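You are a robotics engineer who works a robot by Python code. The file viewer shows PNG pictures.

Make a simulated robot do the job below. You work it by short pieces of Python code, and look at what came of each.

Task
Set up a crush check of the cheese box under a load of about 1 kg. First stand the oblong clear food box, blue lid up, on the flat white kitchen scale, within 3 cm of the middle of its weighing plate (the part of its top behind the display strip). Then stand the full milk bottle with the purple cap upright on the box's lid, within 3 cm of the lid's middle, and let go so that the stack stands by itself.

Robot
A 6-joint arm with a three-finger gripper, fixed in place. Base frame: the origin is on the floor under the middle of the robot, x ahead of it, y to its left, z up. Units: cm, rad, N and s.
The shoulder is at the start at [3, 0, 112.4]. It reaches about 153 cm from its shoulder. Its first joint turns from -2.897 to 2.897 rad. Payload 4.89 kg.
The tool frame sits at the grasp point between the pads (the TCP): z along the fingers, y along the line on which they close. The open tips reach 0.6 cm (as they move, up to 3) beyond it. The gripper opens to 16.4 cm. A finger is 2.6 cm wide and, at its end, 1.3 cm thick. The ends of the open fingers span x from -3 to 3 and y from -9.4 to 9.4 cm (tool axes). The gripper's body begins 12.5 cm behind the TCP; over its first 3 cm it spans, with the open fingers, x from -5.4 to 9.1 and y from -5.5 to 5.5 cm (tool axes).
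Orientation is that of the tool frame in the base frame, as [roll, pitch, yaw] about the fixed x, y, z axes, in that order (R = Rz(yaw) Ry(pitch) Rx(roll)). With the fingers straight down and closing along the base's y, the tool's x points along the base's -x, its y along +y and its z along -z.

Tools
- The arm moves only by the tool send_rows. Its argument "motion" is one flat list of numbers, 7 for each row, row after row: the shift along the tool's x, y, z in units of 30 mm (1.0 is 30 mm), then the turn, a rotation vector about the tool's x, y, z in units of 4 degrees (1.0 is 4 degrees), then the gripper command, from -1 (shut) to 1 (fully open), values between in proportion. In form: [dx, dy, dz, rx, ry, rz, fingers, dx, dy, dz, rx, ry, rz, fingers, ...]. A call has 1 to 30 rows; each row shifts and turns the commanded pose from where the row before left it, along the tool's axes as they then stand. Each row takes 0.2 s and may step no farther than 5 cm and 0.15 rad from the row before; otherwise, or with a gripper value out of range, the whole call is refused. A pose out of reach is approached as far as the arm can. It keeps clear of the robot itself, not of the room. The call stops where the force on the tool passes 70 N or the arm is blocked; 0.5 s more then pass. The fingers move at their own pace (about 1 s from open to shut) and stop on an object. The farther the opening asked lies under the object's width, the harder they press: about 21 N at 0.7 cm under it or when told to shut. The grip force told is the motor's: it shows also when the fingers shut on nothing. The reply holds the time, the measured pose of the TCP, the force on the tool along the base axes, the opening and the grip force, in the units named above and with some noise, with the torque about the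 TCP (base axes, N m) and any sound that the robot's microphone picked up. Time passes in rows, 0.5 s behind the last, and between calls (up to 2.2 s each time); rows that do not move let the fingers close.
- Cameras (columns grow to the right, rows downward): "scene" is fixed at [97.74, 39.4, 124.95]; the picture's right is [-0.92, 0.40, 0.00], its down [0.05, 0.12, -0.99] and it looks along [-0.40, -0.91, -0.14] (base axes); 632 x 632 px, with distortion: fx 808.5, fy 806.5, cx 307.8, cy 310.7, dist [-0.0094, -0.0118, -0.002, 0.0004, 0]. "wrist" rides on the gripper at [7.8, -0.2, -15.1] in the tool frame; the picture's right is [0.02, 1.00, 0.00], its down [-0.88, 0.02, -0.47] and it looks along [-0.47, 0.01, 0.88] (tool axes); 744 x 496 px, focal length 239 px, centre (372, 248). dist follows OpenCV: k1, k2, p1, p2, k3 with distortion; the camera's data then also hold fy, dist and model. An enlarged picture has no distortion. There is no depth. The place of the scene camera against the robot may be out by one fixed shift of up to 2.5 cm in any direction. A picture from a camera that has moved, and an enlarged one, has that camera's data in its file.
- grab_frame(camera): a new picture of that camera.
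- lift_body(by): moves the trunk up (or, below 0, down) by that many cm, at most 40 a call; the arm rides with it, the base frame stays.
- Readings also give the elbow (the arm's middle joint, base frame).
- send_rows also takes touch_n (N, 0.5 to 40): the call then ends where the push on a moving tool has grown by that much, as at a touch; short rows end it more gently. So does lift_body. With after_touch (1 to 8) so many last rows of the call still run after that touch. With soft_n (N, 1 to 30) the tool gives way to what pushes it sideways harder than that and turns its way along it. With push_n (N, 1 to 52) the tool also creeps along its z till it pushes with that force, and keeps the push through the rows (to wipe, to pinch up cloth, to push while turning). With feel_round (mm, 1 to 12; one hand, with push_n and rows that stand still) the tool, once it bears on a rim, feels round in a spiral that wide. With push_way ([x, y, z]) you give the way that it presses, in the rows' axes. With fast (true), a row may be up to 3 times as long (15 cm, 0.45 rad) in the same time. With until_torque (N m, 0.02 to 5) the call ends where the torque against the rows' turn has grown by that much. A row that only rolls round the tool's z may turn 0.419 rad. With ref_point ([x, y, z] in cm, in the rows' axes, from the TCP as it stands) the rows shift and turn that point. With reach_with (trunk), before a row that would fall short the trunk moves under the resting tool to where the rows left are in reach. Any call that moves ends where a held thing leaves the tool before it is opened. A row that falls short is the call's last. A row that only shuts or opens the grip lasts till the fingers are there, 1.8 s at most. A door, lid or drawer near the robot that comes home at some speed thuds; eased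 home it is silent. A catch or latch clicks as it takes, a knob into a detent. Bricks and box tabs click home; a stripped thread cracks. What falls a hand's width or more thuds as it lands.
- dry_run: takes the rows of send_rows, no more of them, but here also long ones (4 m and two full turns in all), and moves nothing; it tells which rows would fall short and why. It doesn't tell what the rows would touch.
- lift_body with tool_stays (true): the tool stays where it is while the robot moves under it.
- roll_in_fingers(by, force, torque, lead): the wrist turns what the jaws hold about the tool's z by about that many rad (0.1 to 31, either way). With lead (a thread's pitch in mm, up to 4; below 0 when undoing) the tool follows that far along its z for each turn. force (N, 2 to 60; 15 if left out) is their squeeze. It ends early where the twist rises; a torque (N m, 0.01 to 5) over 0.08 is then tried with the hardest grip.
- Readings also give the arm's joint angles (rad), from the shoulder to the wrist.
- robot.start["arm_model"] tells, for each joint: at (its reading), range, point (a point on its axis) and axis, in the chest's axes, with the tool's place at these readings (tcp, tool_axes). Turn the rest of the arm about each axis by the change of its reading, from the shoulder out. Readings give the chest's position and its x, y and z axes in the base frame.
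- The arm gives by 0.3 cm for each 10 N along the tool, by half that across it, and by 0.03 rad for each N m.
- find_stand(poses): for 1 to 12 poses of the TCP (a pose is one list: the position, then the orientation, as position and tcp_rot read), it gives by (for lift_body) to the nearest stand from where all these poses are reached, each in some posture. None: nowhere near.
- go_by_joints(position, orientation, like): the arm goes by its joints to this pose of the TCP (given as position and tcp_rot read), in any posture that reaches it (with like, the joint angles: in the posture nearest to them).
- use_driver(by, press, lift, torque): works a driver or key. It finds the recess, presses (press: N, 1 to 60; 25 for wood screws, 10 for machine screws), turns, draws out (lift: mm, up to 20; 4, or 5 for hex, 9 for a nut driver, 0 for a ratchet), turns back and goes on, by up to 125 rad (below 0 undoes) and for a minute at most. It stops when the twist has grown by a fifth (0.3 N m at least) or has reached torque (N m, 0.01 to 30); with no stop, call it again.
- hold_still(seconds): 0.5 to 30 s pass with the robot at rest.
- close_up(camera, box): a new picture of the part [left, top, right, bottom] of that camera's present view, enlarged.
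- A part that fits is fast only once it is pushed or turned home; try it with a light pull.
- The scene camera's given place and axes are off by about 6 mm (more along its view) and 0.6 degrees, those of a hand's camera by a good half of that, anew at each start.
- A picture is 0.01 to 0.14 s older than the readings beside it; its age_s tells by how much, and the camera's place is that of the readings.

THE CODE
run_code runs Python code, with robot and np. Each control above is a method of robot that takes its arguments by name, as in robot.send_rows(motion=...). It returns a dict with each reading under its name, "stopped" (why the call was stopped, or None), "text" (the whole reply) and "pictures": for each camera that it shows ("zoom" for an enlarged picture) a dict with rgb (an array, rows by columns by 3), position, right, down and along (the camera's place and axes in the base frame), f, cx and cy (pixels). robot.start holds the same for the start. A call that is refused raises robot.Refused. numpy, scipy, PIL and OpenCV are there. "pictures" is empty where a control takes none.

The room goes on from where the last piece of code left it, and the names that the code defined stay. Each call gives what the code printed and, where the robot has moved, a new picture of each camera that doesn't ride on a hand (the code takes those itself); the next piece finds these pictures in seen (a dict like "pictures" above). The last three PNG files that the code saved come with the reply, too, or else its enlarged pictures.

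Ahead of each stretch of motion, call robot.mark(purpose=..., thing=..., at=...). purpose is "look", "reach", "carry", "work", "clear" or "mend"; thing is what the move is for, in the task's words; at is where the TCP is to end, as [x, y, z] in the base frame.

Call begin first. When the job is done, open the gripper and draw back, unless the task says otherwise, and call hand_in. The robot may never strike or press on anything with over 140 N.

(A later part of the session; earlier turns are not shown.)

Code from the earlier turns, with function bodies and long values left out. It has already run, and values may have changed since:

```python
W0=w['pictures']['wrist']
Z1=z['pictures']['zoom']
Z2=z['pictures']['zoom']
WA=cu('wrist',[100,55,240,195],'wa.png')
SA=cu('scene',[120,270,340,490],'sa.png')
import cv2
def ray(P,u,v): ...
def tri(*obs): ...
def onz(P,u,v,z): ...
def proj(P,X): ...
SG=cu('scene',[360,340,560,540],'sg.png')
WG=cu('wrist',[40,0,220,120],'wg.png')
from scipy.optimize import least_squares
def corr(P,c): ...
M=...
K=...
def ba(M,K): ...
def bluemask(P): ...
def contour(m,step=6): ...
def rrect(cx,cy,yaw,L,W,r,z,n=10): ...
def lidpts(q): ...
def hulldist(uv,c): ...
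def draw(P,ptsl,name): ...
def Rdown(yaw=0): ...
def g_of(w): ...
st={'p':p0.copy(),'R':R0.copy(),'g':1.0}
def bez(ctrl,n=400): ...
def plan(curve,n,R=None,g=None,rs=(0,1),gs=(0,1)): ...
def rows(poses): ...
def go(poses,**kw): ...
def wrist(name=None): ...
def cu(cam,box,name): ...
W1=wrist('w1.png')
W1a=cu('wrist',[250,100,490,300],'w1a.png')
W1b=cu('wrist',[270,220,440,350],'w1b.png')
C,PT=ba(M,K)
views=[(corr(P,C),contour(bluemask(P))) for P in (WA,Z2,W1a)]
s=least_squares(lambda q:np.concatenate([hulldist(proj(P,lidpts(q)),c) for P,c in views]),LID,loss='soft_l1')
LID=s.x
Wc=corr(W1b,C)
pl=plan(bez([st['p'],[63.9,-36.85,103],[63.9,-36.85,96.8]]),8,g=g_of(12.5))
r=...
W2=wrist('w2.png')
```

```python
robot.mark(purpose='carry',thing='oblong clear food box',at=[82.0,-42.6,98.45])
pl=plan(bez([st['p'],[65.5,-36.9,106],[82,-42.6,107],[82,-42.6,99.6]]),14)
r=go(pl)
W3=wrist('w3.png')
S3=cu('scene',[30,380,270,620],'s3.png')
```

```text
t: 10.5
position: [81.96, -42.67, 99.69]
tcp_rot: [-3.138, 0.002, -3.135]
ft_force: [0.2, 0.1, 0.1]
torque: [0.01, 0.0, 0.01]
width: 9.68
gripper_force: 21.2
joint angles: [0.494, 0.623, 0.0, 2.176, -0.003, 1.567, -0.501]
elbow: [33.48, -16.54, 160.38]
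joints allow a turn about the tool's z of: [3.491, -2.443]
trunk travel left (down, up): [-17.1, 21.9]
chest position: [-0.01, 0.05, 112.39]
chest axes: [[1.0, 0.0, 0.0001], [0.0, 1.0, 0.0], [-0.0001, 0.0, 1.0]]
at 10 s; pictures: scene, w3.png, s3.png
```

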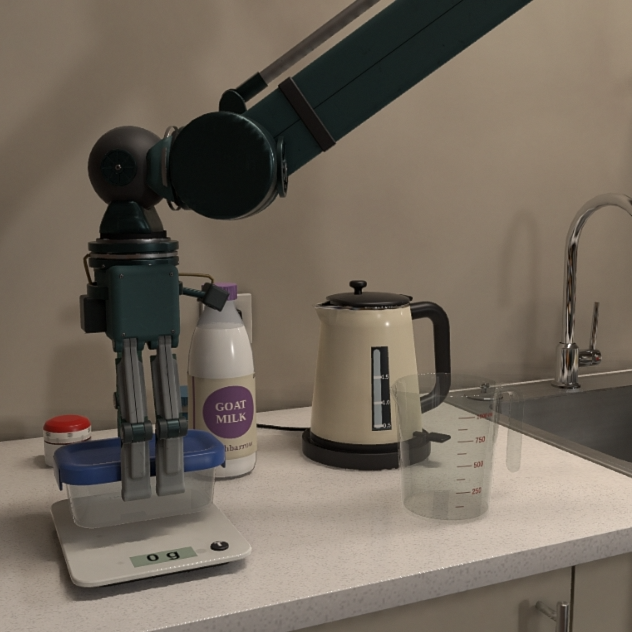

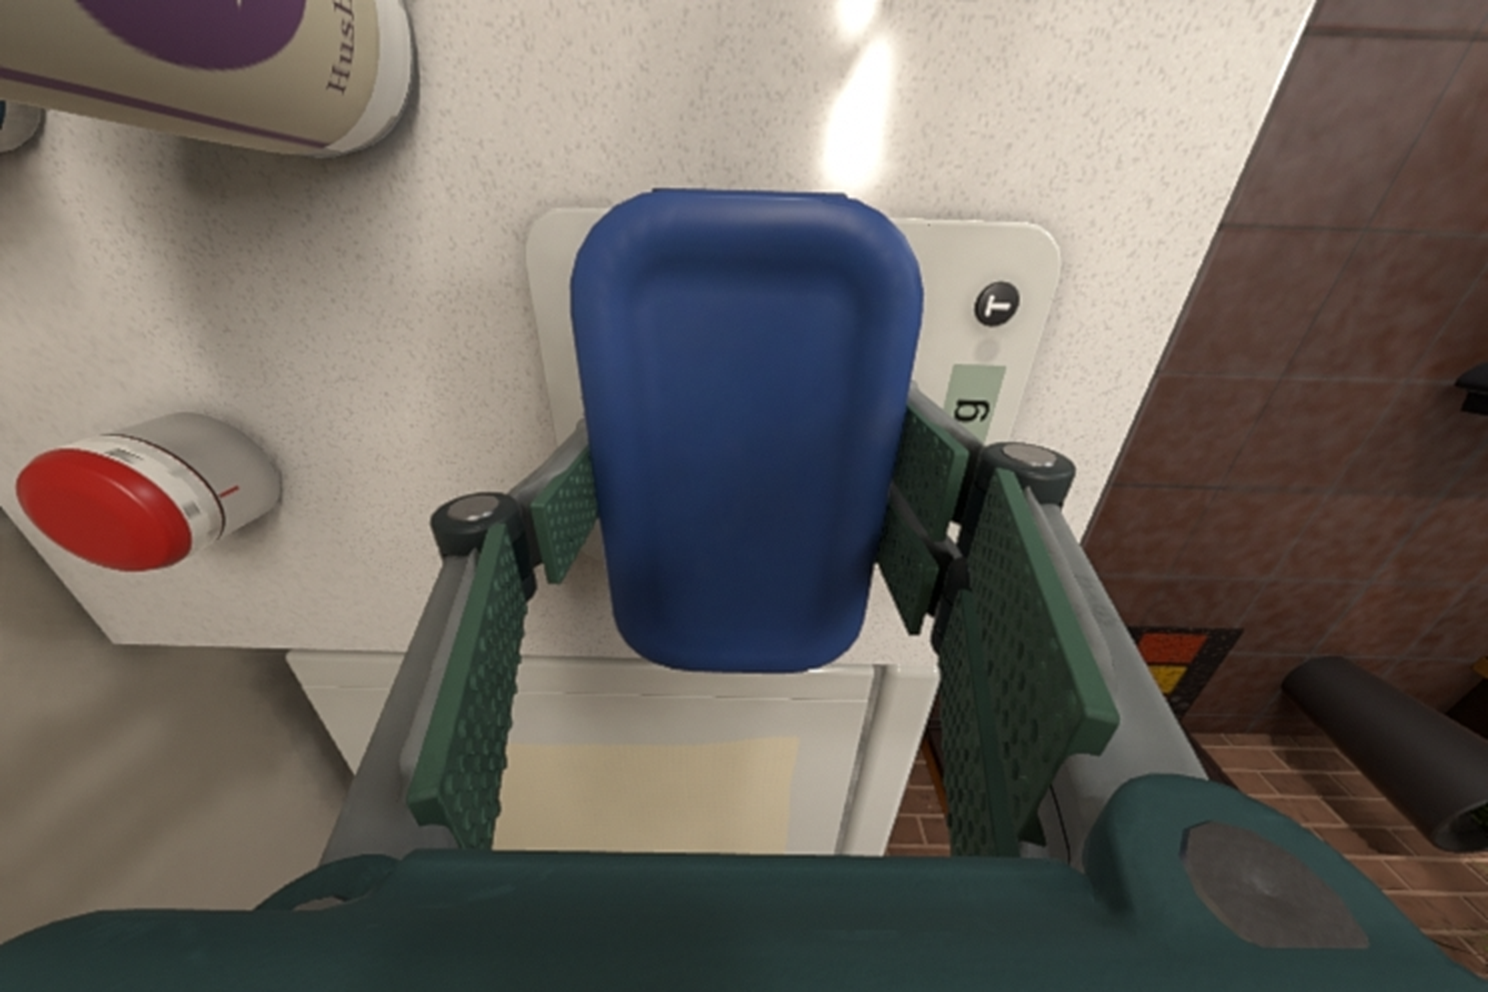

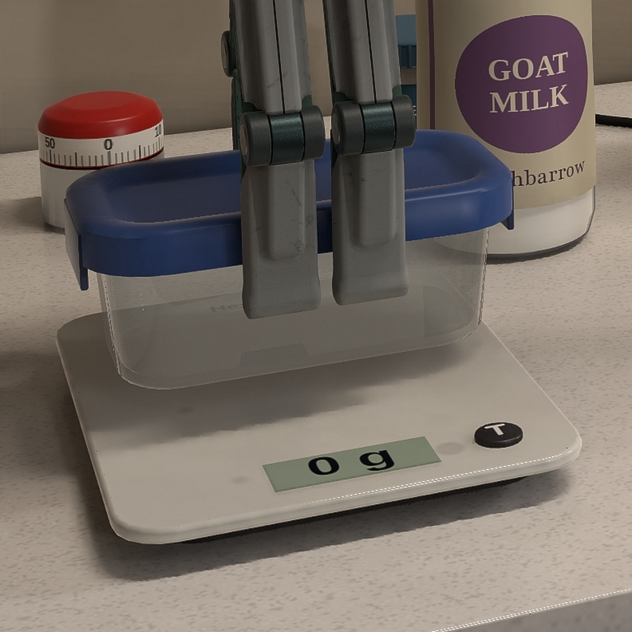

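```python
Wc=corr(W3,C)
print([onz(Wc,u/2,v/2,93.03) for u,v in [(527,250),(1060,260),(952,364),(1006,366),(950,221)]])
p=st['p'].copy()
pl=[(p-[0,0,0.2*k],st['R'],st['g']) for k in range(1,12)]
r=go(pl,touch_n=2.5);print(r['stopped'])
S4=cu('scene',[30,380,270,620],'s4.png')
```

```text
[array([ 75.07, -51.32,  93.03]), array([ 74.76, -29.93,  93.03]), array([ 79.  , -33.27,  93.03]), array([ 79.  , -30.87,  93.03]), array([ 73.55, -34.64,  93.03])]
t: 12.3
position: [82.02, -42.57, 98.53]
tcp_rot: [-3.136, 0.002, -3.135]
ft_force: [0.2, -0.9, 0.2]
torque: [-0.06, 0.04, 0.01]
width: 9.68
gripper_force: 21.0
joint angles: [0.494, 0.634, 0.0, 2.19, -0.003, 1.567, -0.501]
elbow: [33.92, -16.67, 160.01]
joints allow a turn about the tool's z of: [3.491, -2.443]
trunk travel left (down, up): [-17.1, 21.9]
chest position: [-0.0, 0.05, 112.39]
chest axes: [[1.0, 0.0, 0.0], [0.0, 1.0, 0.0], [0.0, 0.0, 1.0]]
stopped in row 7: the force on the tool changed by as much as was asked; the commanded pose now lies on the row's line, as far along as the tool got
stopped in row 7: the force on the tool changed by as much as was asked; the commanded pose now lies on the row's line, as far along as the tool got
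at 12 s; pictures: scene, s4.png
```

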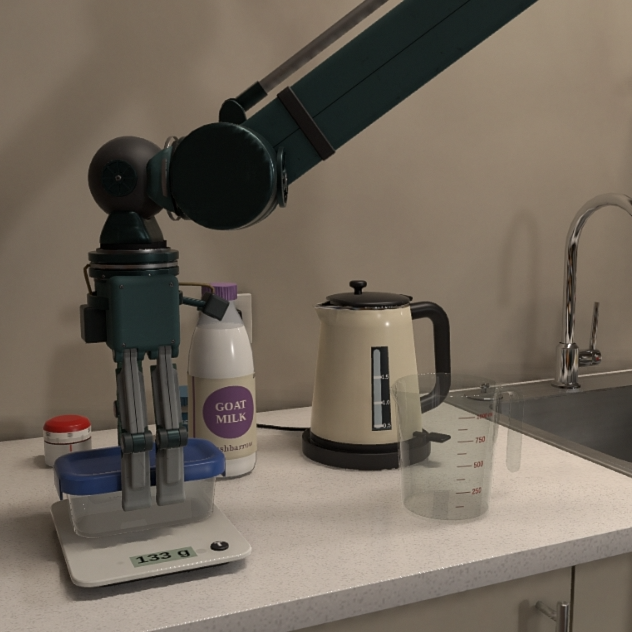

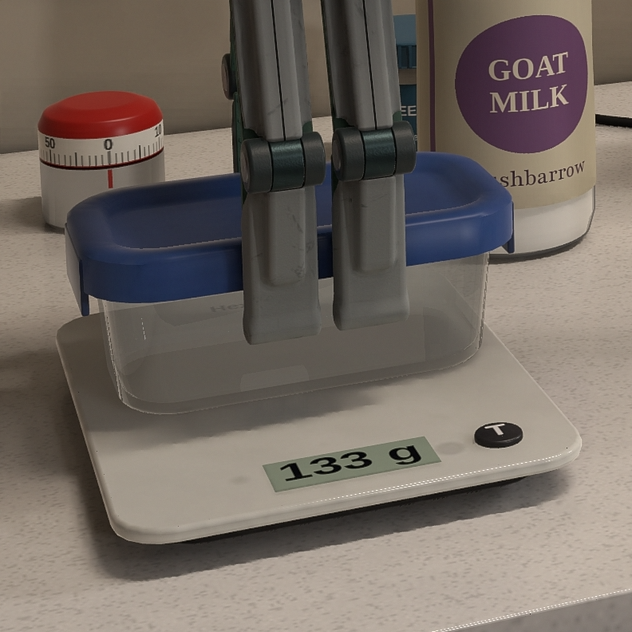

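```python
M['T'].append((W3,996/2,304/2));M['dispBR'].append((W3,952/2,364/2));M['dispFR'].append((W3,1006/2,366/2));M['Hush'].append((W3,339/2,80/2))
C,PT=ba(M,K)
obs=[(SA,196,305),(SA,199,520),(SA,388,305),(SA,392,510),(W0,25,123.5),(W0,65,121.5),(W0,35,178),(W0,90,169),(W1,100,209),(W1,175,184.5),(W2,1,238),(W2,80,212),(W2,100,349),(W2,165,287),(W3,2,49),(W3,140,76.5)]
def res(q):
    out=[]
    for P,u,v in obs:
        o,d=ray(corr(P,C),u,v);n=np.array([-d[1],d[0]]);n/=np.linalg.norm(n)
        out.append(abs(n@(q[:2]-o[:2]))-q[2])
    return out
s=least_squares(res,[68,-59,4]);B=s.x;print(B,np.round(s.fun,2))
def onaxis(P,u,v,xy,off=0):
    o,d=ray(corr(P,C),u,v);h=xy-o[:2];D=np.linalg.norm(h);h/=D
    return (o+d*(D-off)/(d[:2]@h)).round(2)
for n,u,v,off in [('capL',235,43,0),('capR',336,42,0),('captop',285,42,0),('capbot front',286,88,2.2),('neckL',244,92,0),('neckR',328,92,0),('nL2',239,120,0),('nR2',336,120,0),('labeltop',290,310,4.1),('bottom',295,599,3.8)]:
    print(n,onaxis(SA,u,v,B[:2],off))
print('kettle spout at y=-58', [ (lambda o,d:(o+d*(y-o[1])/d[1]).round(1))(*ray(corr(SA,C),555,102)) for y in (-52,-56,-60)])
print('kettle base',[onz(corr(W1,C),u/2,v/2,93.5) for u,v in [(447,30),(420,135),(330,210),(230,193)]])
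SB=cu('scene',[170,270,270,370],'sb.png')
```

```text
cost 9.26517293305077 c [ 0.4511  0.0832  0.735  -0.0078  0.0001  0.0026 -0.3185  0.3672  0.243
  0.007   0.0014 -0.0045] maxres 1.7480519160210717
[ 67.85694421 -58.54730342   4.3197788 ] [-0.08  0.    0.02  0.09 -0.22  0.05 -0.02  0.06 -0.08 -0.07  0.07  0.14
  0.23 -0.3   0.01  0.09]
capL [ 70.03 -59.22 115.84]
capR [ 65.78 -57.91 115.82]
captop [ 67.94 -58.57 115.85]
capbot front [ 68.58 -56.47 114.05]
neckL [ 69.7  -59.12 113.65]
neckR [ 66.15 -58.02 113.59]
nL2 [ 69.93 -59.19 112.4 ]
nR2 [ 65.83 -57.92 112.33]
labeltop [ 69.13 -54.65 104.62]
bottom [ 69.04 -54.93  91.58]
kettle spout at y=-58 [array([ 57.8, -52. , 113.4]), array([ 56. , -56. , 112.8]), array([ 54.2, -60. , 112.3])]
kettle base [array([ 48.54, -50.39,  93.5 ]), array([ 52.39, -52.69,  93.5 ]), array([ 55.69, -58.24,  93.5 ]), array([ 55.11, -63.08,  93.5 ])]
at 12 s; pictures: sb.png
```

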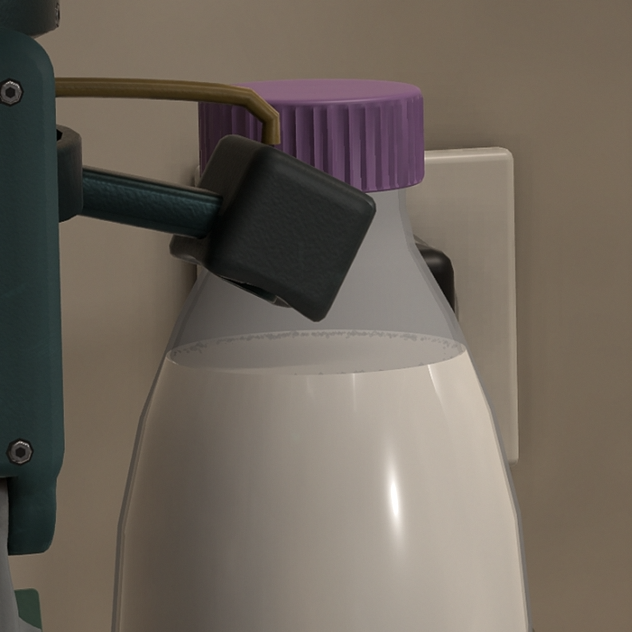

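```python
robot.mark(purpose='clear',thing='oblong clear food box',at=[82,-42.6,98.5])
r=go([(st['p'],st['R'],g_of(12.5))])
robot.mark(purpose='reach',thing='milk bottle with the purple cap',at=[67.9,-58.55,115.8])
pl=plan(bez([st['p'],[82,-42.6,121],[70,-56.5,128],[67.9,-58.55,121]]),15,g=g_of(8.5),gs=(0.35,0.9))
r=go(pl)
W5=wrist('w5.png')
W5a=cu('wrist',[312,170,432,270],'w5a.png')
S5=cu('scene',[150,200,300,350],'s5.png')
```

```text
t: 13.0
position: [82.02, -42.57, 98.52]
tcp_rot: [-3.136, 0.002, -3.135]
ft_force: [0.0, 0.8, -0.6]
mean force: [0.14, -0.09, 0.2]
torque: [-0.01, 0.0, 0.0]
width: 12.48
gripper_force: 0.1
joint angles: [0.494, 0.634, 0.0, 2.19, -0.003, 1.567, -0.501]
elbow: [33.92, -16.67, 160.01]
joints allow a turn about the tool's z of: [3.491, -2.443]
trunk travel left (down, up): [-17.1, 21.9]
chest position: [-0.0, 0.05, 112.39]
chest axes: [[1.0, 0.0, 0.0], [0.0, 1.0, 0.0], [0.0, 0.0, 1.0]]
t: 16.5
position: [67.82, -58.58, 121.02]
tcp_rot: [3.139, -0.001, -3.129]
ft_force: [0.5, 0.2, -0.2]
torque: [0.04, -0.02, 0.0]
width: 8.49
gripper_force: 0.0
joint angles: [0.735, 0.435, 0.0, 1.857, 0.002, 1.571, -0.747]
elbow: [21.27, -16.59, 166.34]
joints allow a turn about the tool's z of: [3.665, -2.269]
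trunk travel left (down, up): [-17.1, 21.9]
chest position: [-0.0, 0.05, 112.39]
chest axes: [[1.0, -0.0001, 0.0], [0.0001, 1.0, 0.0], [0.0, 0.0, 1.0]]
at 16 s; pictures: scene, w5.png, w5a.png, s5.png
```

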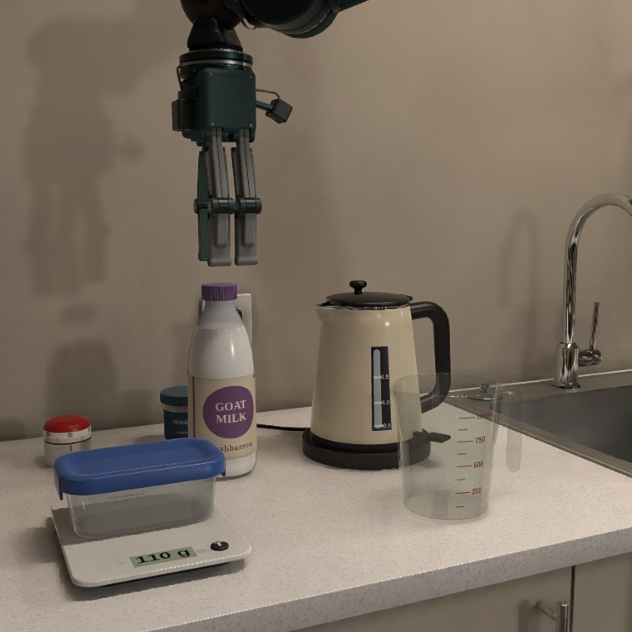

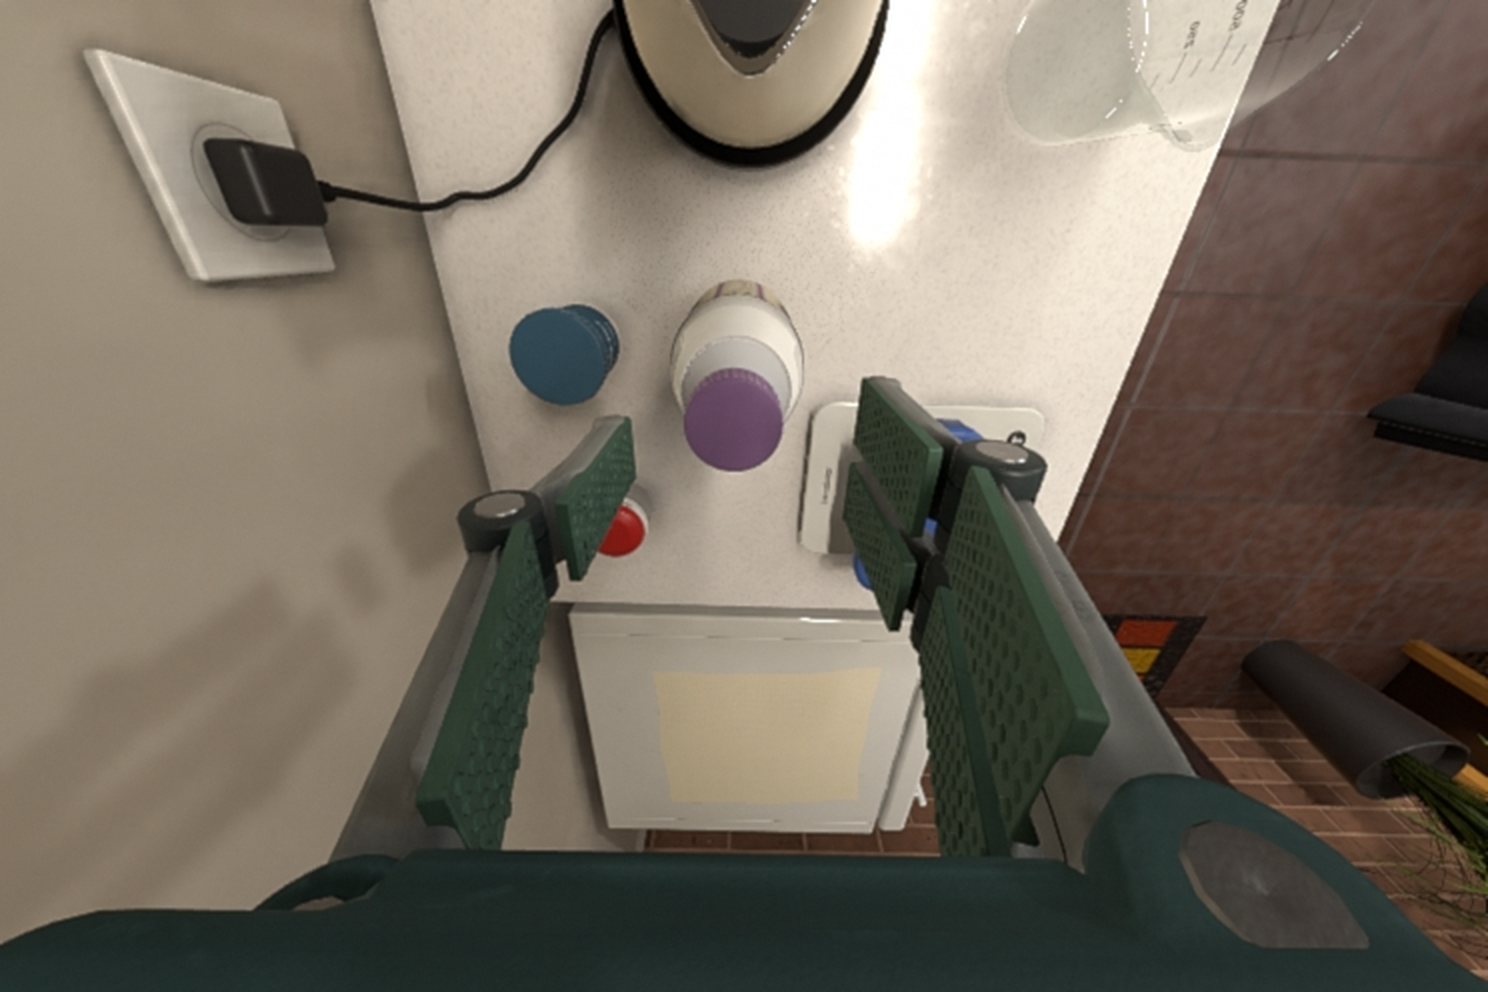

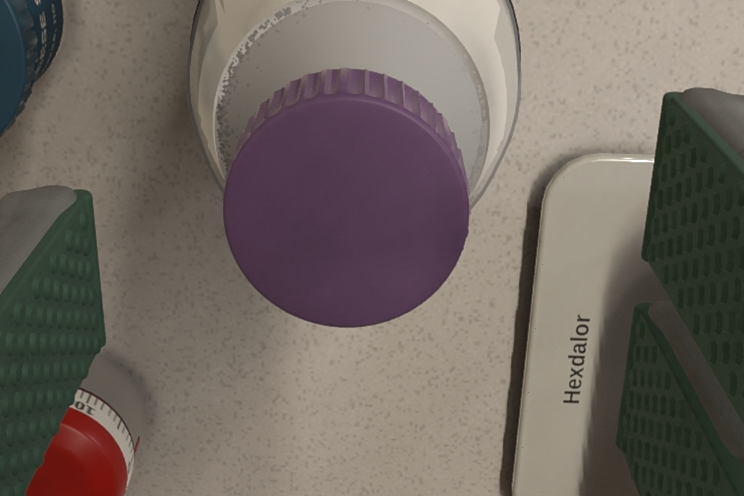

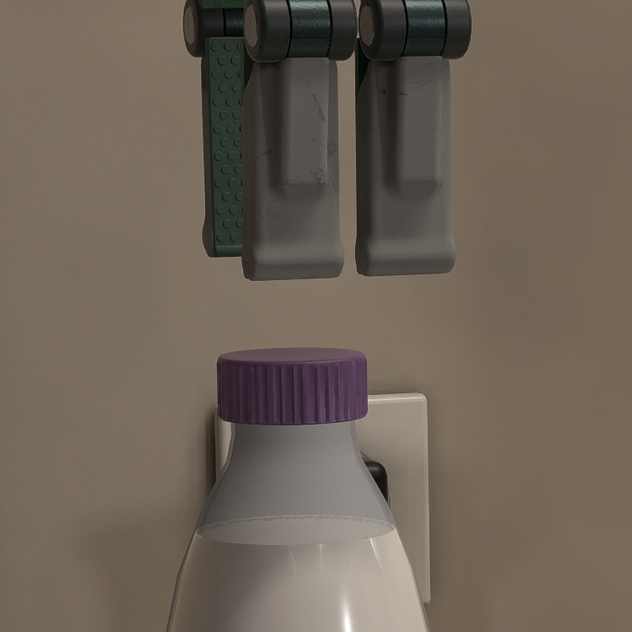

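```python
Wc=corr(W5a,C);Sc=corr(S5,C)
print('cap',tri((Wc,346,213),(Sc,292,357)))
e=np.array([onz(Wc,u,v,115.75) for u,v in [(224,207),(469,212),(347,327),(347,93),(262,295),(432,295)]])
s=least_squares(lambda q:np.linalg.norm(e[:,:2]-q[:2],axis=1)-q[2],[68,-58,2]);print(s.x,s.fun)
print('single tip +x',tri((Wc,105,342),(Sc,214,257)))
print('pair tip +x outer',tri((Wc,617,444),(Sc,244,278)))
print('pair tip -x inner',tri((Wc,642,258),(Sc,357,275)))
zt=118.4
print([onz(Wc,u,v,zt) for u,v in [(105,342),(92,192),(617,444),(636,305),(642,258),(665,94)]])
S6=cu('scene',[30,380,270,620],'s6.png')
P=corr(S6,C);a=cv2.GaussianBlur(S6['rgb'],(3,3),0).astype(int)
m=(((a[...,2]-a[...,0])>8)&((a[...,2]-a[...,1])>12)&(a[...,1]>=a[...,0])).astype(np.uint8);m[:150]=0
c=contour(m)
def q2(x): q=LID.copy();q[:3]=x[:3];q[6]=LID[6]+1.68;return q
s=least_squares(lambda x:hulldist(proj(P,lidpts(q2(x))),c),[82,-42.6,0],loss='cauchy');print(s.x,np.median(np.abs(s.fun)))
draw(P,np.split(lidpts(q2(s.x)),3),'a.png')
```

```text
cap (array([ 67.71, -58.97, 115.77]), [array([ 0.06, -0.02,  0.02]), array([-0.06,  0.02, -0.02])])
[ 67.69959271 -58.94310913   2.19236051] [-0.01401507 -0.00342576 -0.00073348  0.00773196  0.01269309 -0.00225073]
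single tip +x (array([ 69.03, -62.76, 118.61]), [array([ 0.04, -0.01,  0.02]), array([-0.04,  0.01, -0.02])])
pair tip +x outer (array([ 70.6 , -54.21, 118.58]), [array([ 0.04, -0.01,  0.02]), array([-0.04,  0.01, -0.02])])
pair tip -x inner (array([ 67.21, -54.27, 118.56]), [array([ 0.02, -0.01,  0.01]), array([-0.02,  0.01, -0.01])])
[array([ 69.08, -62.79, 118.4 ]), array([ 66.52, -62.82, 118.4 ]), array([ 70.65, -54.16, 118.4 ]), array([ 68.06, -54.21, 118.4 ]), array([ 67.25, -54.23, 118.4 ]), array([ 64.66, -54.26, 118.4 ])]
[ 81.66287738 -42.83408857   0.01620303] 1.0099248807069046
at 16 s; pictures: s6.png, a.png
```

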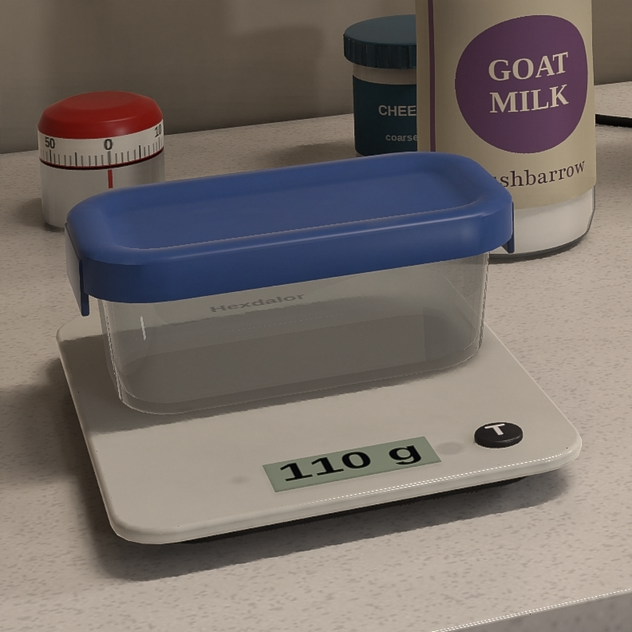

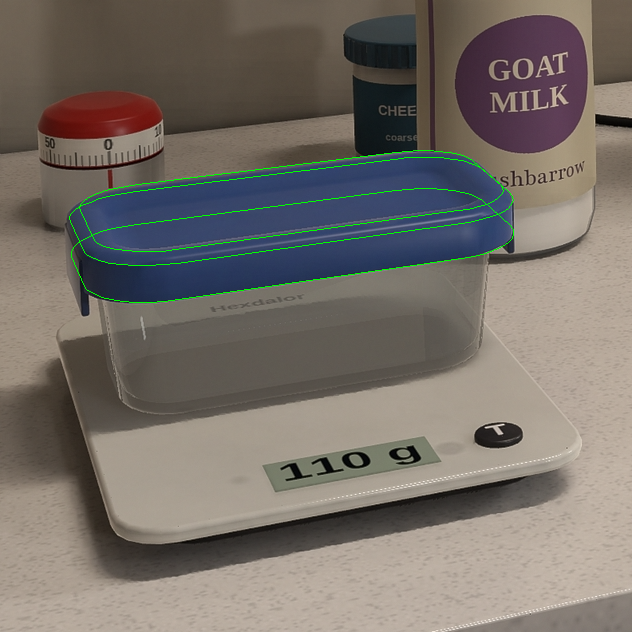

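```python
robot.mark(purpose='reach',thing='milk bottle with the purple cap',at=[67.85,-58.97,115.7])
pl=plan(bez([st['p'],[67.85,-58.97,118.5],[67.85,-58.97,115.7]]),6,g=g_of(6.5))
r=go(pl)
if not r['stopped']:
    r=go([(st['p'],st['R'],-1.0)]*2)
W7=cu('wrist',[290,170,450,310],'w7.png')
S7=cu('scene',[150,220,300,370],'s7.png')
```

```text
t: 18.1
position: [67.88, -58.9, 115.62]
tcp_rot: [3.141, 0.0, -3.129]
ft_force: [0.0, 0.0, -1.3]
torque: [-0.05, -0.01, -0.02]
width: 6.65
gripper_force: 0.1
joint angles: [0.738, 0.468, 0.0, 1.943, 0.002, 1.571, -0.75]
elbow: [22.93, -17.99, 165.4]
joints allow a turn about the tool's z of: [3.665, -2.269]
trunk travel left (down, up): [-17.1, 21.9]
chest position: [-0.0, 0.05, 112.39]
chest axes: [[1.0, 0.0, 0.0], [0.0, 1.0, 0.0], [0.0, 0.0, 1.0]]
t: 19.2
position: [67.88, -58.91, 115.62]
tcp_rot: [3.139, 0.0, -3.129]
ft_force: [-0.1, 0.7, -0.4]
mean force: [-0.09, -0.05, 0.16]
torque: [-0.02, -0.02, 0.02]
width: 4.33
gripper_force: 21.1
joint angles: [0.738, 0.468, 0.0, 1.943, 0.002, 1.571, -0.752]
elbow: [22.66, -17.65, 165.38]
joints allow a turn about the tool's z of: [3.665, -2.269]
trunk travel left (down, up): [-17.1, 21.9]
chest position: [-0.0, 0.05, 112.39]
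chest axes: [[1.0, 0.0, 0.0], [0.0, 1.0, 0.0], [0.0, 0.0, 1.0]]
at 19 s; pictures: scene, w7.png, s7.png
```

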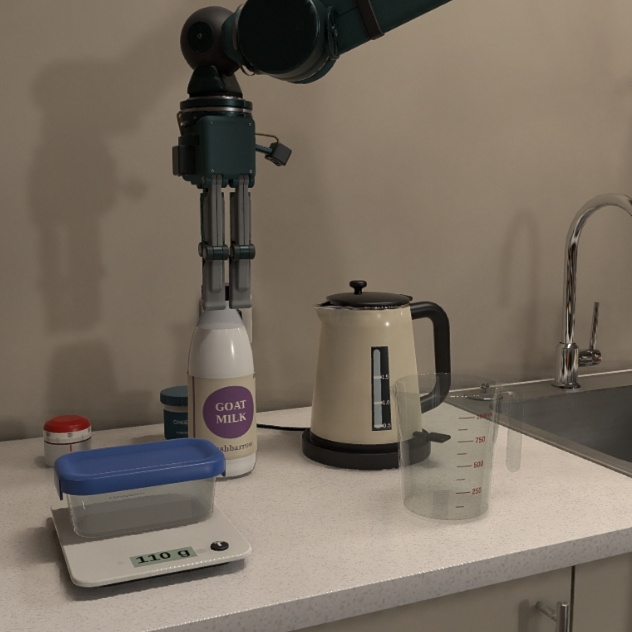

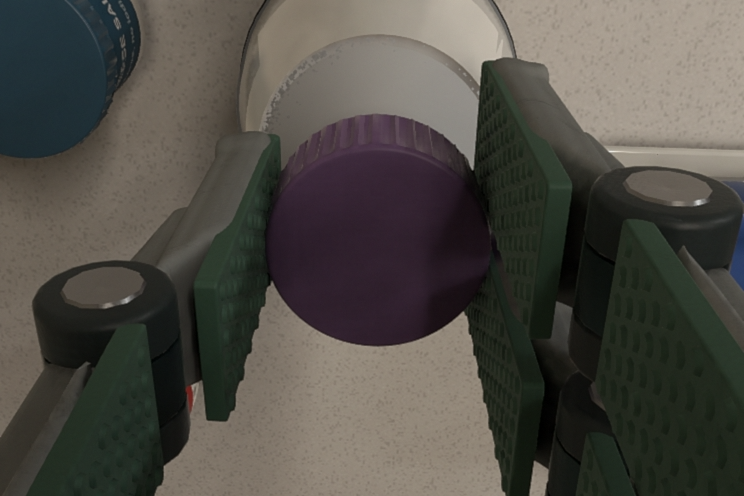

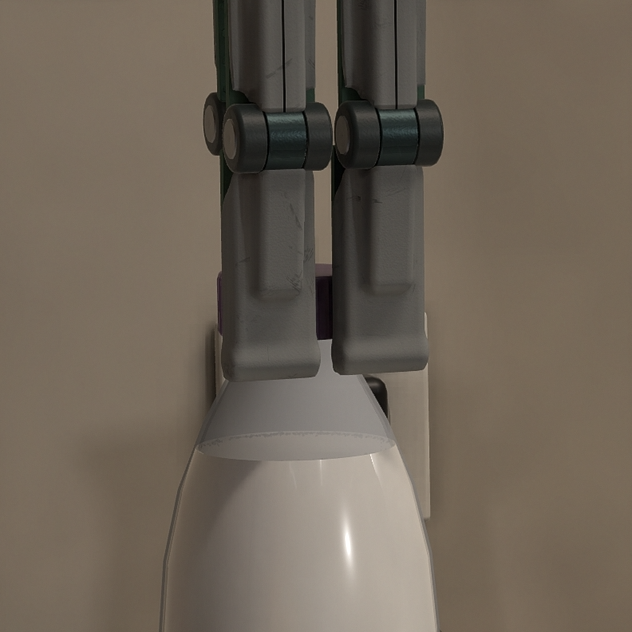

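```python
robot.mark(purpose='carry',thing='milk bottle with the purple cap',at=[81.95,-42.6,124.0])
pl=plan(bez([st['p'],st['p']+[0,0,2.5]]),5)
r=go(pl)
W8=cu('wrist',[290,170,450,310],'w8.png')
S8=cu('scene',[100,230,360,490],'s8.png')
```

```text
t: 20.5
position: [67.81, -58.96, 118.2]
tcp_rot: [3.141, -0.001, -3.129]
ft_force: [-0.1, -0.8, -10.4]
torque: [-0.03, 0.02, -0.01]
width: 4.33
gripper_force: 20.3
joint angles: [0.738, 0.45, 0.0, 1.902, 0.0, 1.571, -0.75]
elbow: [22.16, -17.25, 165.83]
joints allow a turn about the tool's z of: [3.665, -2.269]
trunk travel left (down, up): [-17.1, 21.9]
chest position: [0.01, 0.03, 112.39]
chest axes: [[1.0, 0.0, -0.0001], [0.0, 1.0, 0.0002], [0.0001, -0.0002, 1.0]]
at 21 s; pictures: scene, w8.png, s8.png
```

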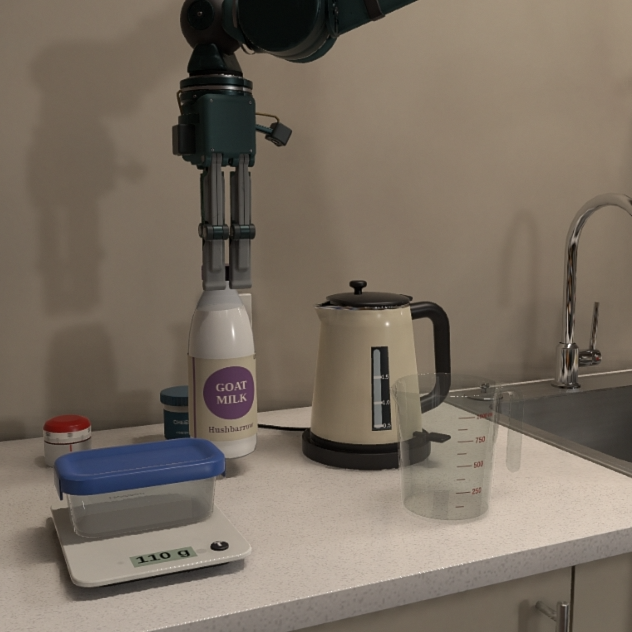

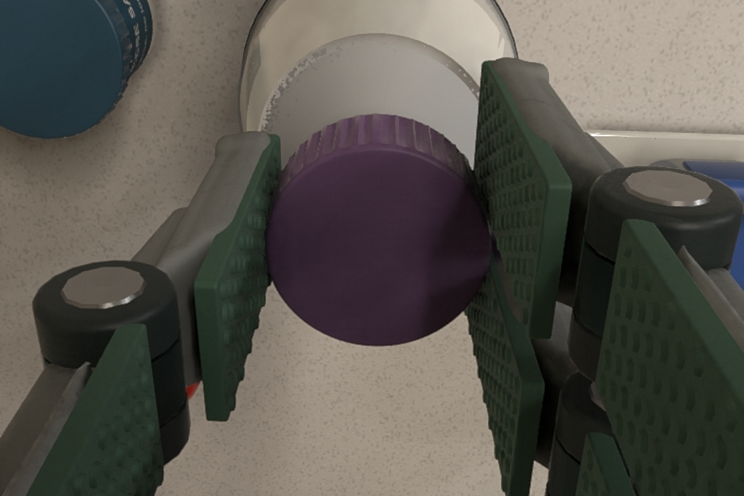

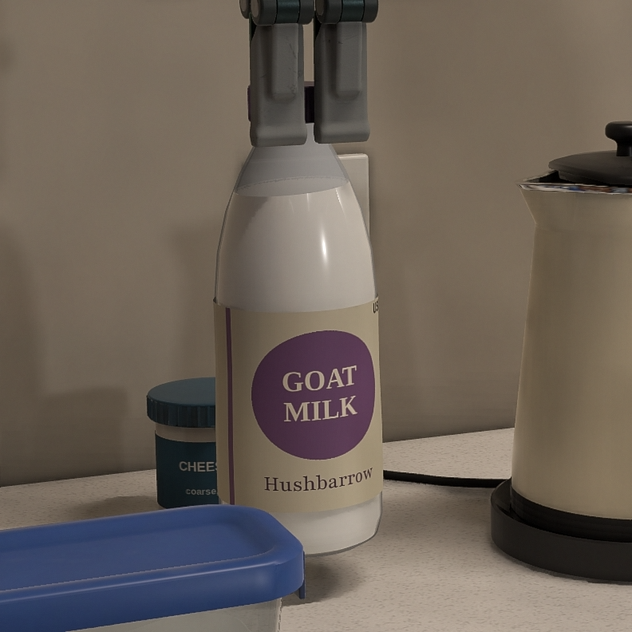

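```python
pl=plan(bez([st['p'],[67.85,-58.97,129.5],[81.95,-42.6,131.5],[81.95,-42.6,125.2]]),20)
r=go(pl)
W9=wrist()
W9a=cu('wrist',[270,130,470,310],'w9.png')
S9=cu('scene',[0,200,330,610],'s9.png')
S9a=cu('scene',[45,370,235,560],'s9a.png')
```

```text
t: 25.1
position: [81.96, -42.7, 125.17]
tcp_rot: [3.141, -0.001, -3.129]
ft_force: [-0.5, 0.1, -11.0]
torque: [-0.03, 0.03, 0.01]
width: 4.33
gripper_force: 20.6
joint angles: [0.496, 0.454, 0.0, 1.768, 0.0, 1.571, -0.508]
elbow: [26.02, -12.48, 165.68]
joints allow a turn about the tool's z of: [3.491, -2.443]
trunk travel left (down, up): [-17.1, 21.9]
chest position: [0.04, 0.03, 112.39]
chest axes: [[1.0, 0.0, -0.0004], [0.0, 1.0, 0.0002], [0.0004, -0.0002, 1.0]]
at 25 s; pictures: scene, w9.png, s9.png, s9a.png
```

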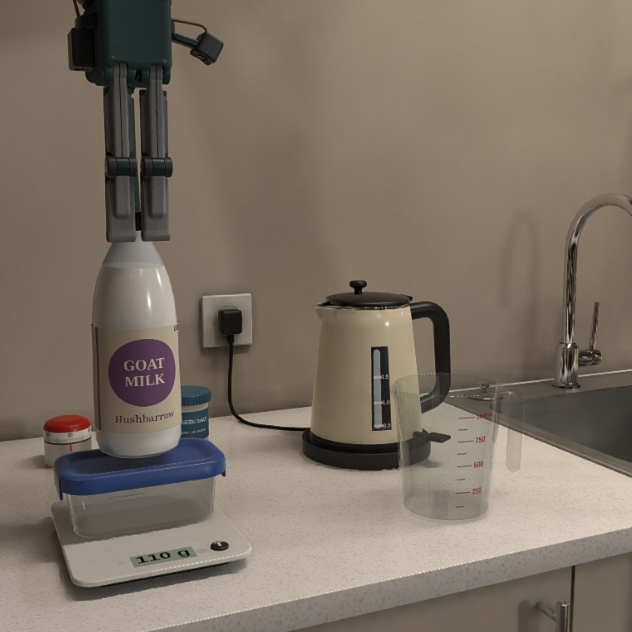

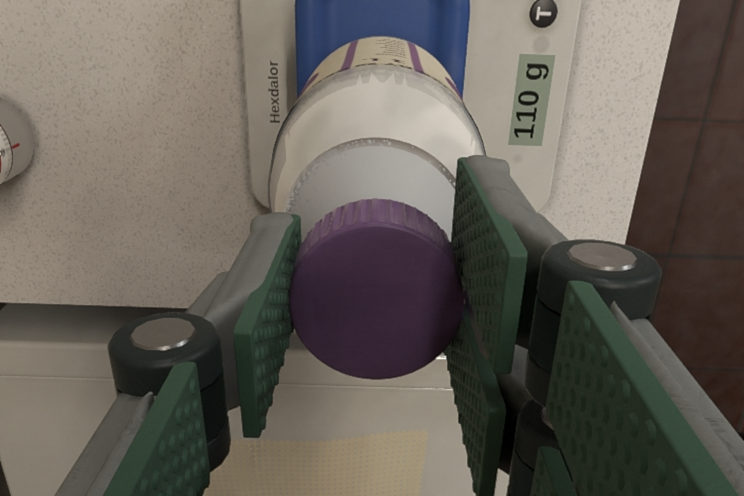

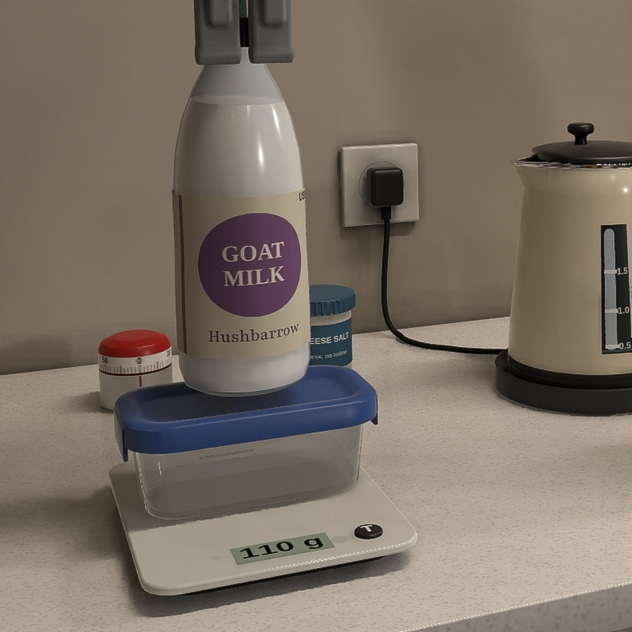

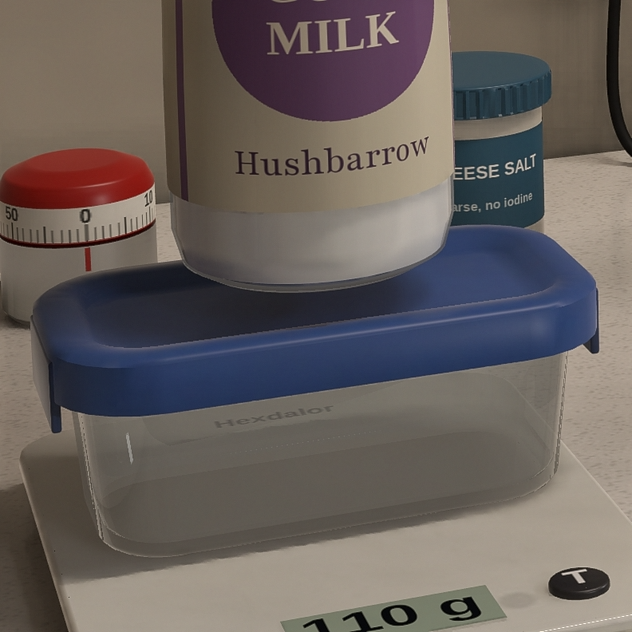

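```python
p=st['p'].copy()
pl=[(p+np.array([-0.05,0.08,0])*min(1,k/3)-[0,0,0.2*k],st['R'],st['g']) for k in range(1,14)]
r=go(pl,touch_n=9)
S10=cu('scene',[30,380,270,620],'s10.png')
W10=cu('wrist',[270,80,470,260],'w10.png')
```

```text
t: 27.4
position: [81.9, -42.62, 124.11]
tcp_rot: [-3.14, 0.002, -3.129]
ft_force: [0.0, -0.8, -7.1]
torque: [-0.06, 0.01, 0.0]
width: 4.33
gripper_force: 20.5
joint angles: [0.494, 0.457, 0.0, 1.787, -0.002, 1.569, -0.508]
elbow: [26.19, -12.35, 165.6]
joints allow a turn about the tool's z of: [3.491, -2.443]
trunk travel left (down, up): [-17.1, 21.9]
chest position: [0.03, 0.03, 112.39]
chest axes: [[1.0, 0.0, -0.0003], [0.0, 1.0, 0.0002], [0.0003, -0.0002, 1.0]]
stopped in row 9: the force on the tool changed by as much as was asked; the commanded pose now lies on the row's line, as far along as the tool got
at 27 s; pictures: scene, s10.png, w10.png
```

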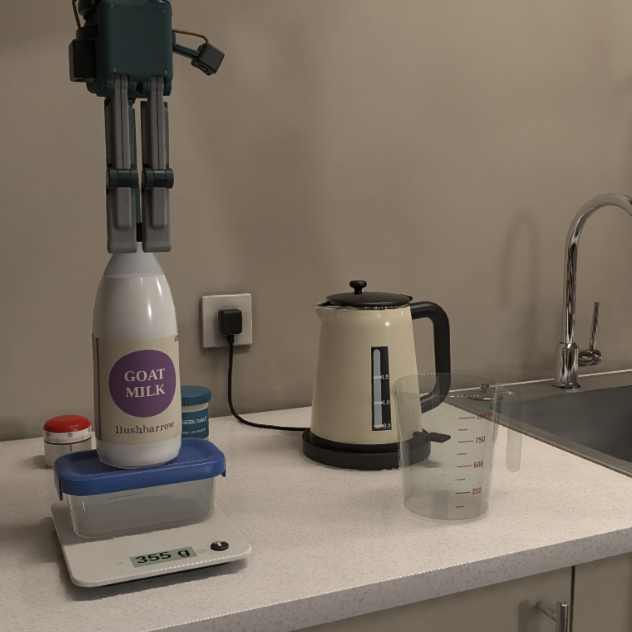

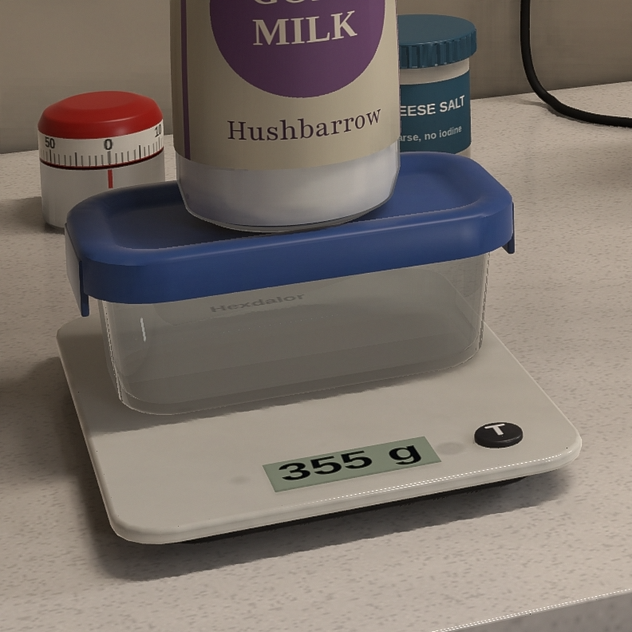

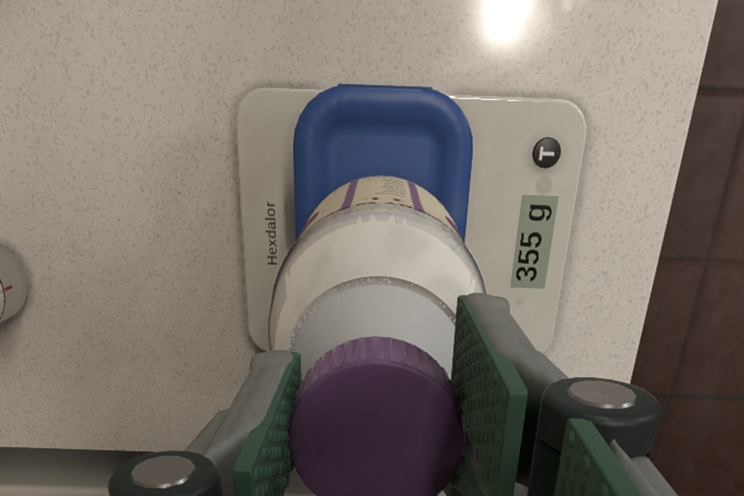

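```python
p=st['p'].copy()
r=go([(p-[0,0,0.13],st['R'],-1.0),(p-[0,0,0.25],st['R'],-1.0)])
if abs(r['ft_force'][2])<4:
    robot.mark(purpose='clear',thing='milk bottle with the purple cap',at=[78,-36,134])
    r=go([(st['p'],st['R'],g_of(8.5))])
S11=cu('scene',[0,200,330,610],'s11.png')
W11=cu('wrist',[270,90,470,290],'w11.png')
```

```text
t: 27.9
position: [81.96, -42.58, 124.13]
tcp_rot: [-3.135, 0.003, -3.129]
ft_force: [0.6, -1.5, -2.9]
torque: [-0.15, -0.04, 0.0]
width: 4.33
gripper_force: 20.3
joint angles: [0.492, 0.454, 0.0, 1.789, -0.003, 1.567, -0.504]
elbow: [25.81, -12.27, 165.78]
joints allow a turn about the tool's z of: [3.491, -2.443]
trunk travel left (down, up): [-17.1, 21.9]
chest position: [0.01, 0.03, 112.4]
chest axes: [[1.0, 0.0, -0.0001], [0.0, 1.0, 0.0002], [0.0001, -0.0002, 1.0]]
t: 29.9
position: [81.99, -42.6, 124.15]
tcp_rot: [-3.135, -0.002, -3.129]
ft_force: [0.3, 0.5, 1.1]
mean force: [-0.01, -0.12, -1.62]
torque: [0.02, -0.02, 0.0]
width: 8.43
gripper_force: 0.1
joint angles: [0.492, 0.456, 0.0, 1.787, -0.007, 1.569, -0.504]
elbow: [25.92, -12.49, 165.44]
joints allow a turn about the tool's z of: [3.491, -2.443]
trunk travel left (down, up): [-17.0, 22.0]
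chest position: [-0.0, 0.05, 112.39]
chest axes: [[1.0, 0.0, 0.0], [0.0, 1.0, 0.0], [0.0, 0.0, 1.0]]
at 30 s; pictures: scene, s11.png, w11.png
```

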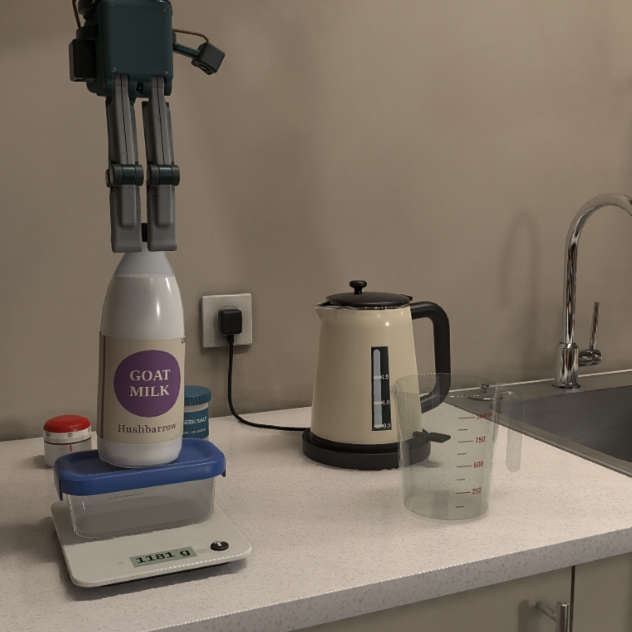

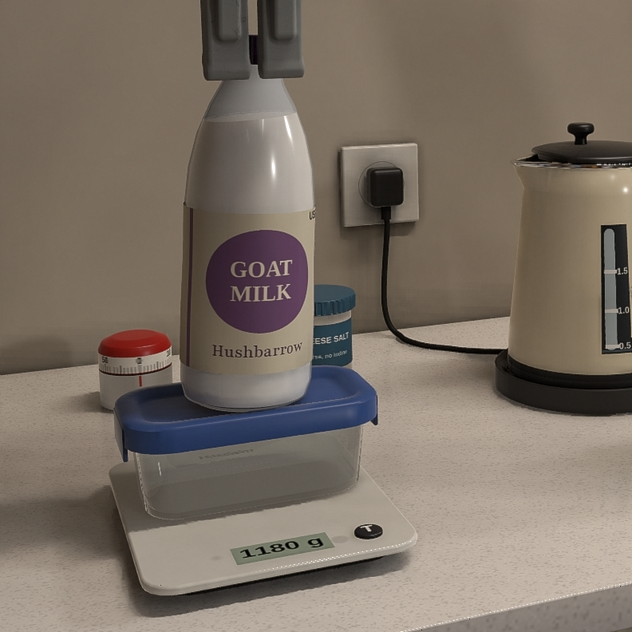

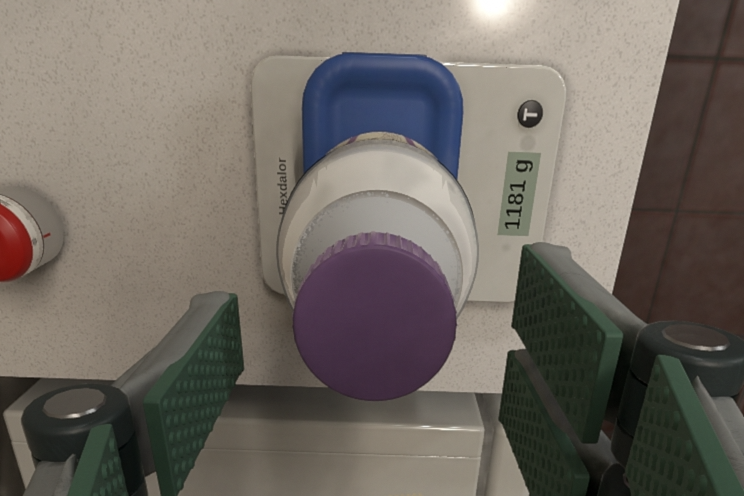

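```python
S12=cu('scene',[0,200,330,610],'s12.png')
W12=cu('wrist',[270,90,470,290],'w12.png')
S12a=cu('scene',[85,400,195,510],'s12a.png')
def capfit(P,z):
    a=cv2.GaussianBlur(P['rgb'],(3,3),0).astype(int)
    m=(((a[...,0]-a[...,1])>10)&((a[...,2]-a[...,1])>10)).astype(np.uint8)
    c=contour(m,3);Pc=corr(P,C)
    c=c[c[:,1]>c[:,1].mean()]
    e=np.array([onz(Pc,u,v,z) for u,v in c])
    return least_squares(lambda q:np.linalg.norm(e[:,:2]-q[:2],axis=1)-q[2],list(e[:,:2].mean(0))+[2],loss='cauchy',f_scale=.03).x.round(2)
print(capfit(W9a,125.3),capfit(W11,124.2),capfit(W12,124.2))
```

```text
[ 82.   -42.67   1.88] [ 80.37 -42.36   2.15] [ 80.38 -42.36   2.15]
at 30 s; pictures: s12.png, w12.png, s12a.png
```

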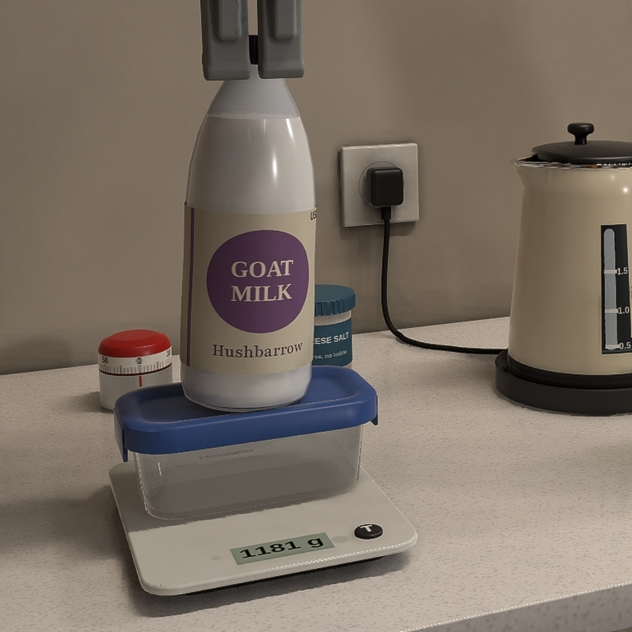

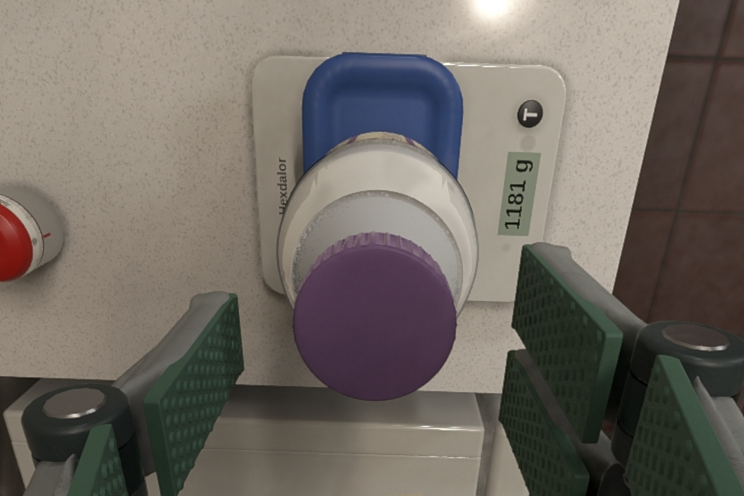

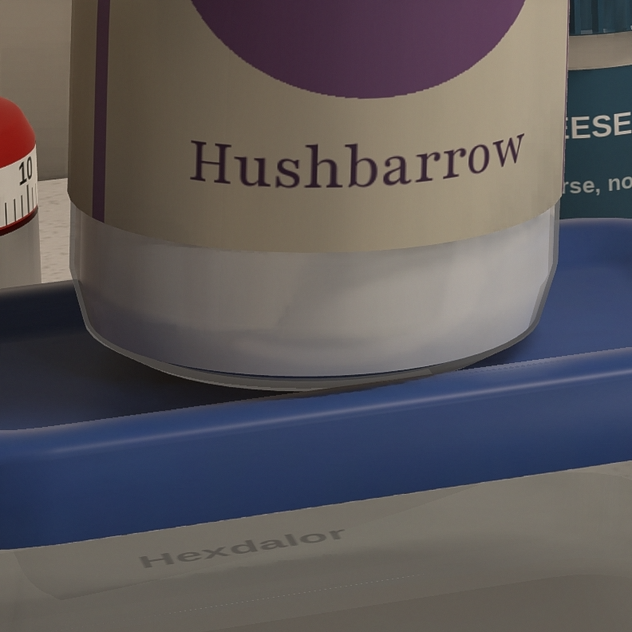

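```python
r=robot.hold_still(seconds=1.0);print(r['t'],r.get('mean force'))
S13=cu('scene',[0,200,330,610],'s13.png')
W13=cu('wrist',[270,90,470,290],'w13.png')
print(capfit(W13,124.2))
```

```text
31.1 [0.05, 0.38, -0.07]
[ 80.38 -42.36   2.15]
at 31 s; pictures: scene, s13.png, w13.png
```

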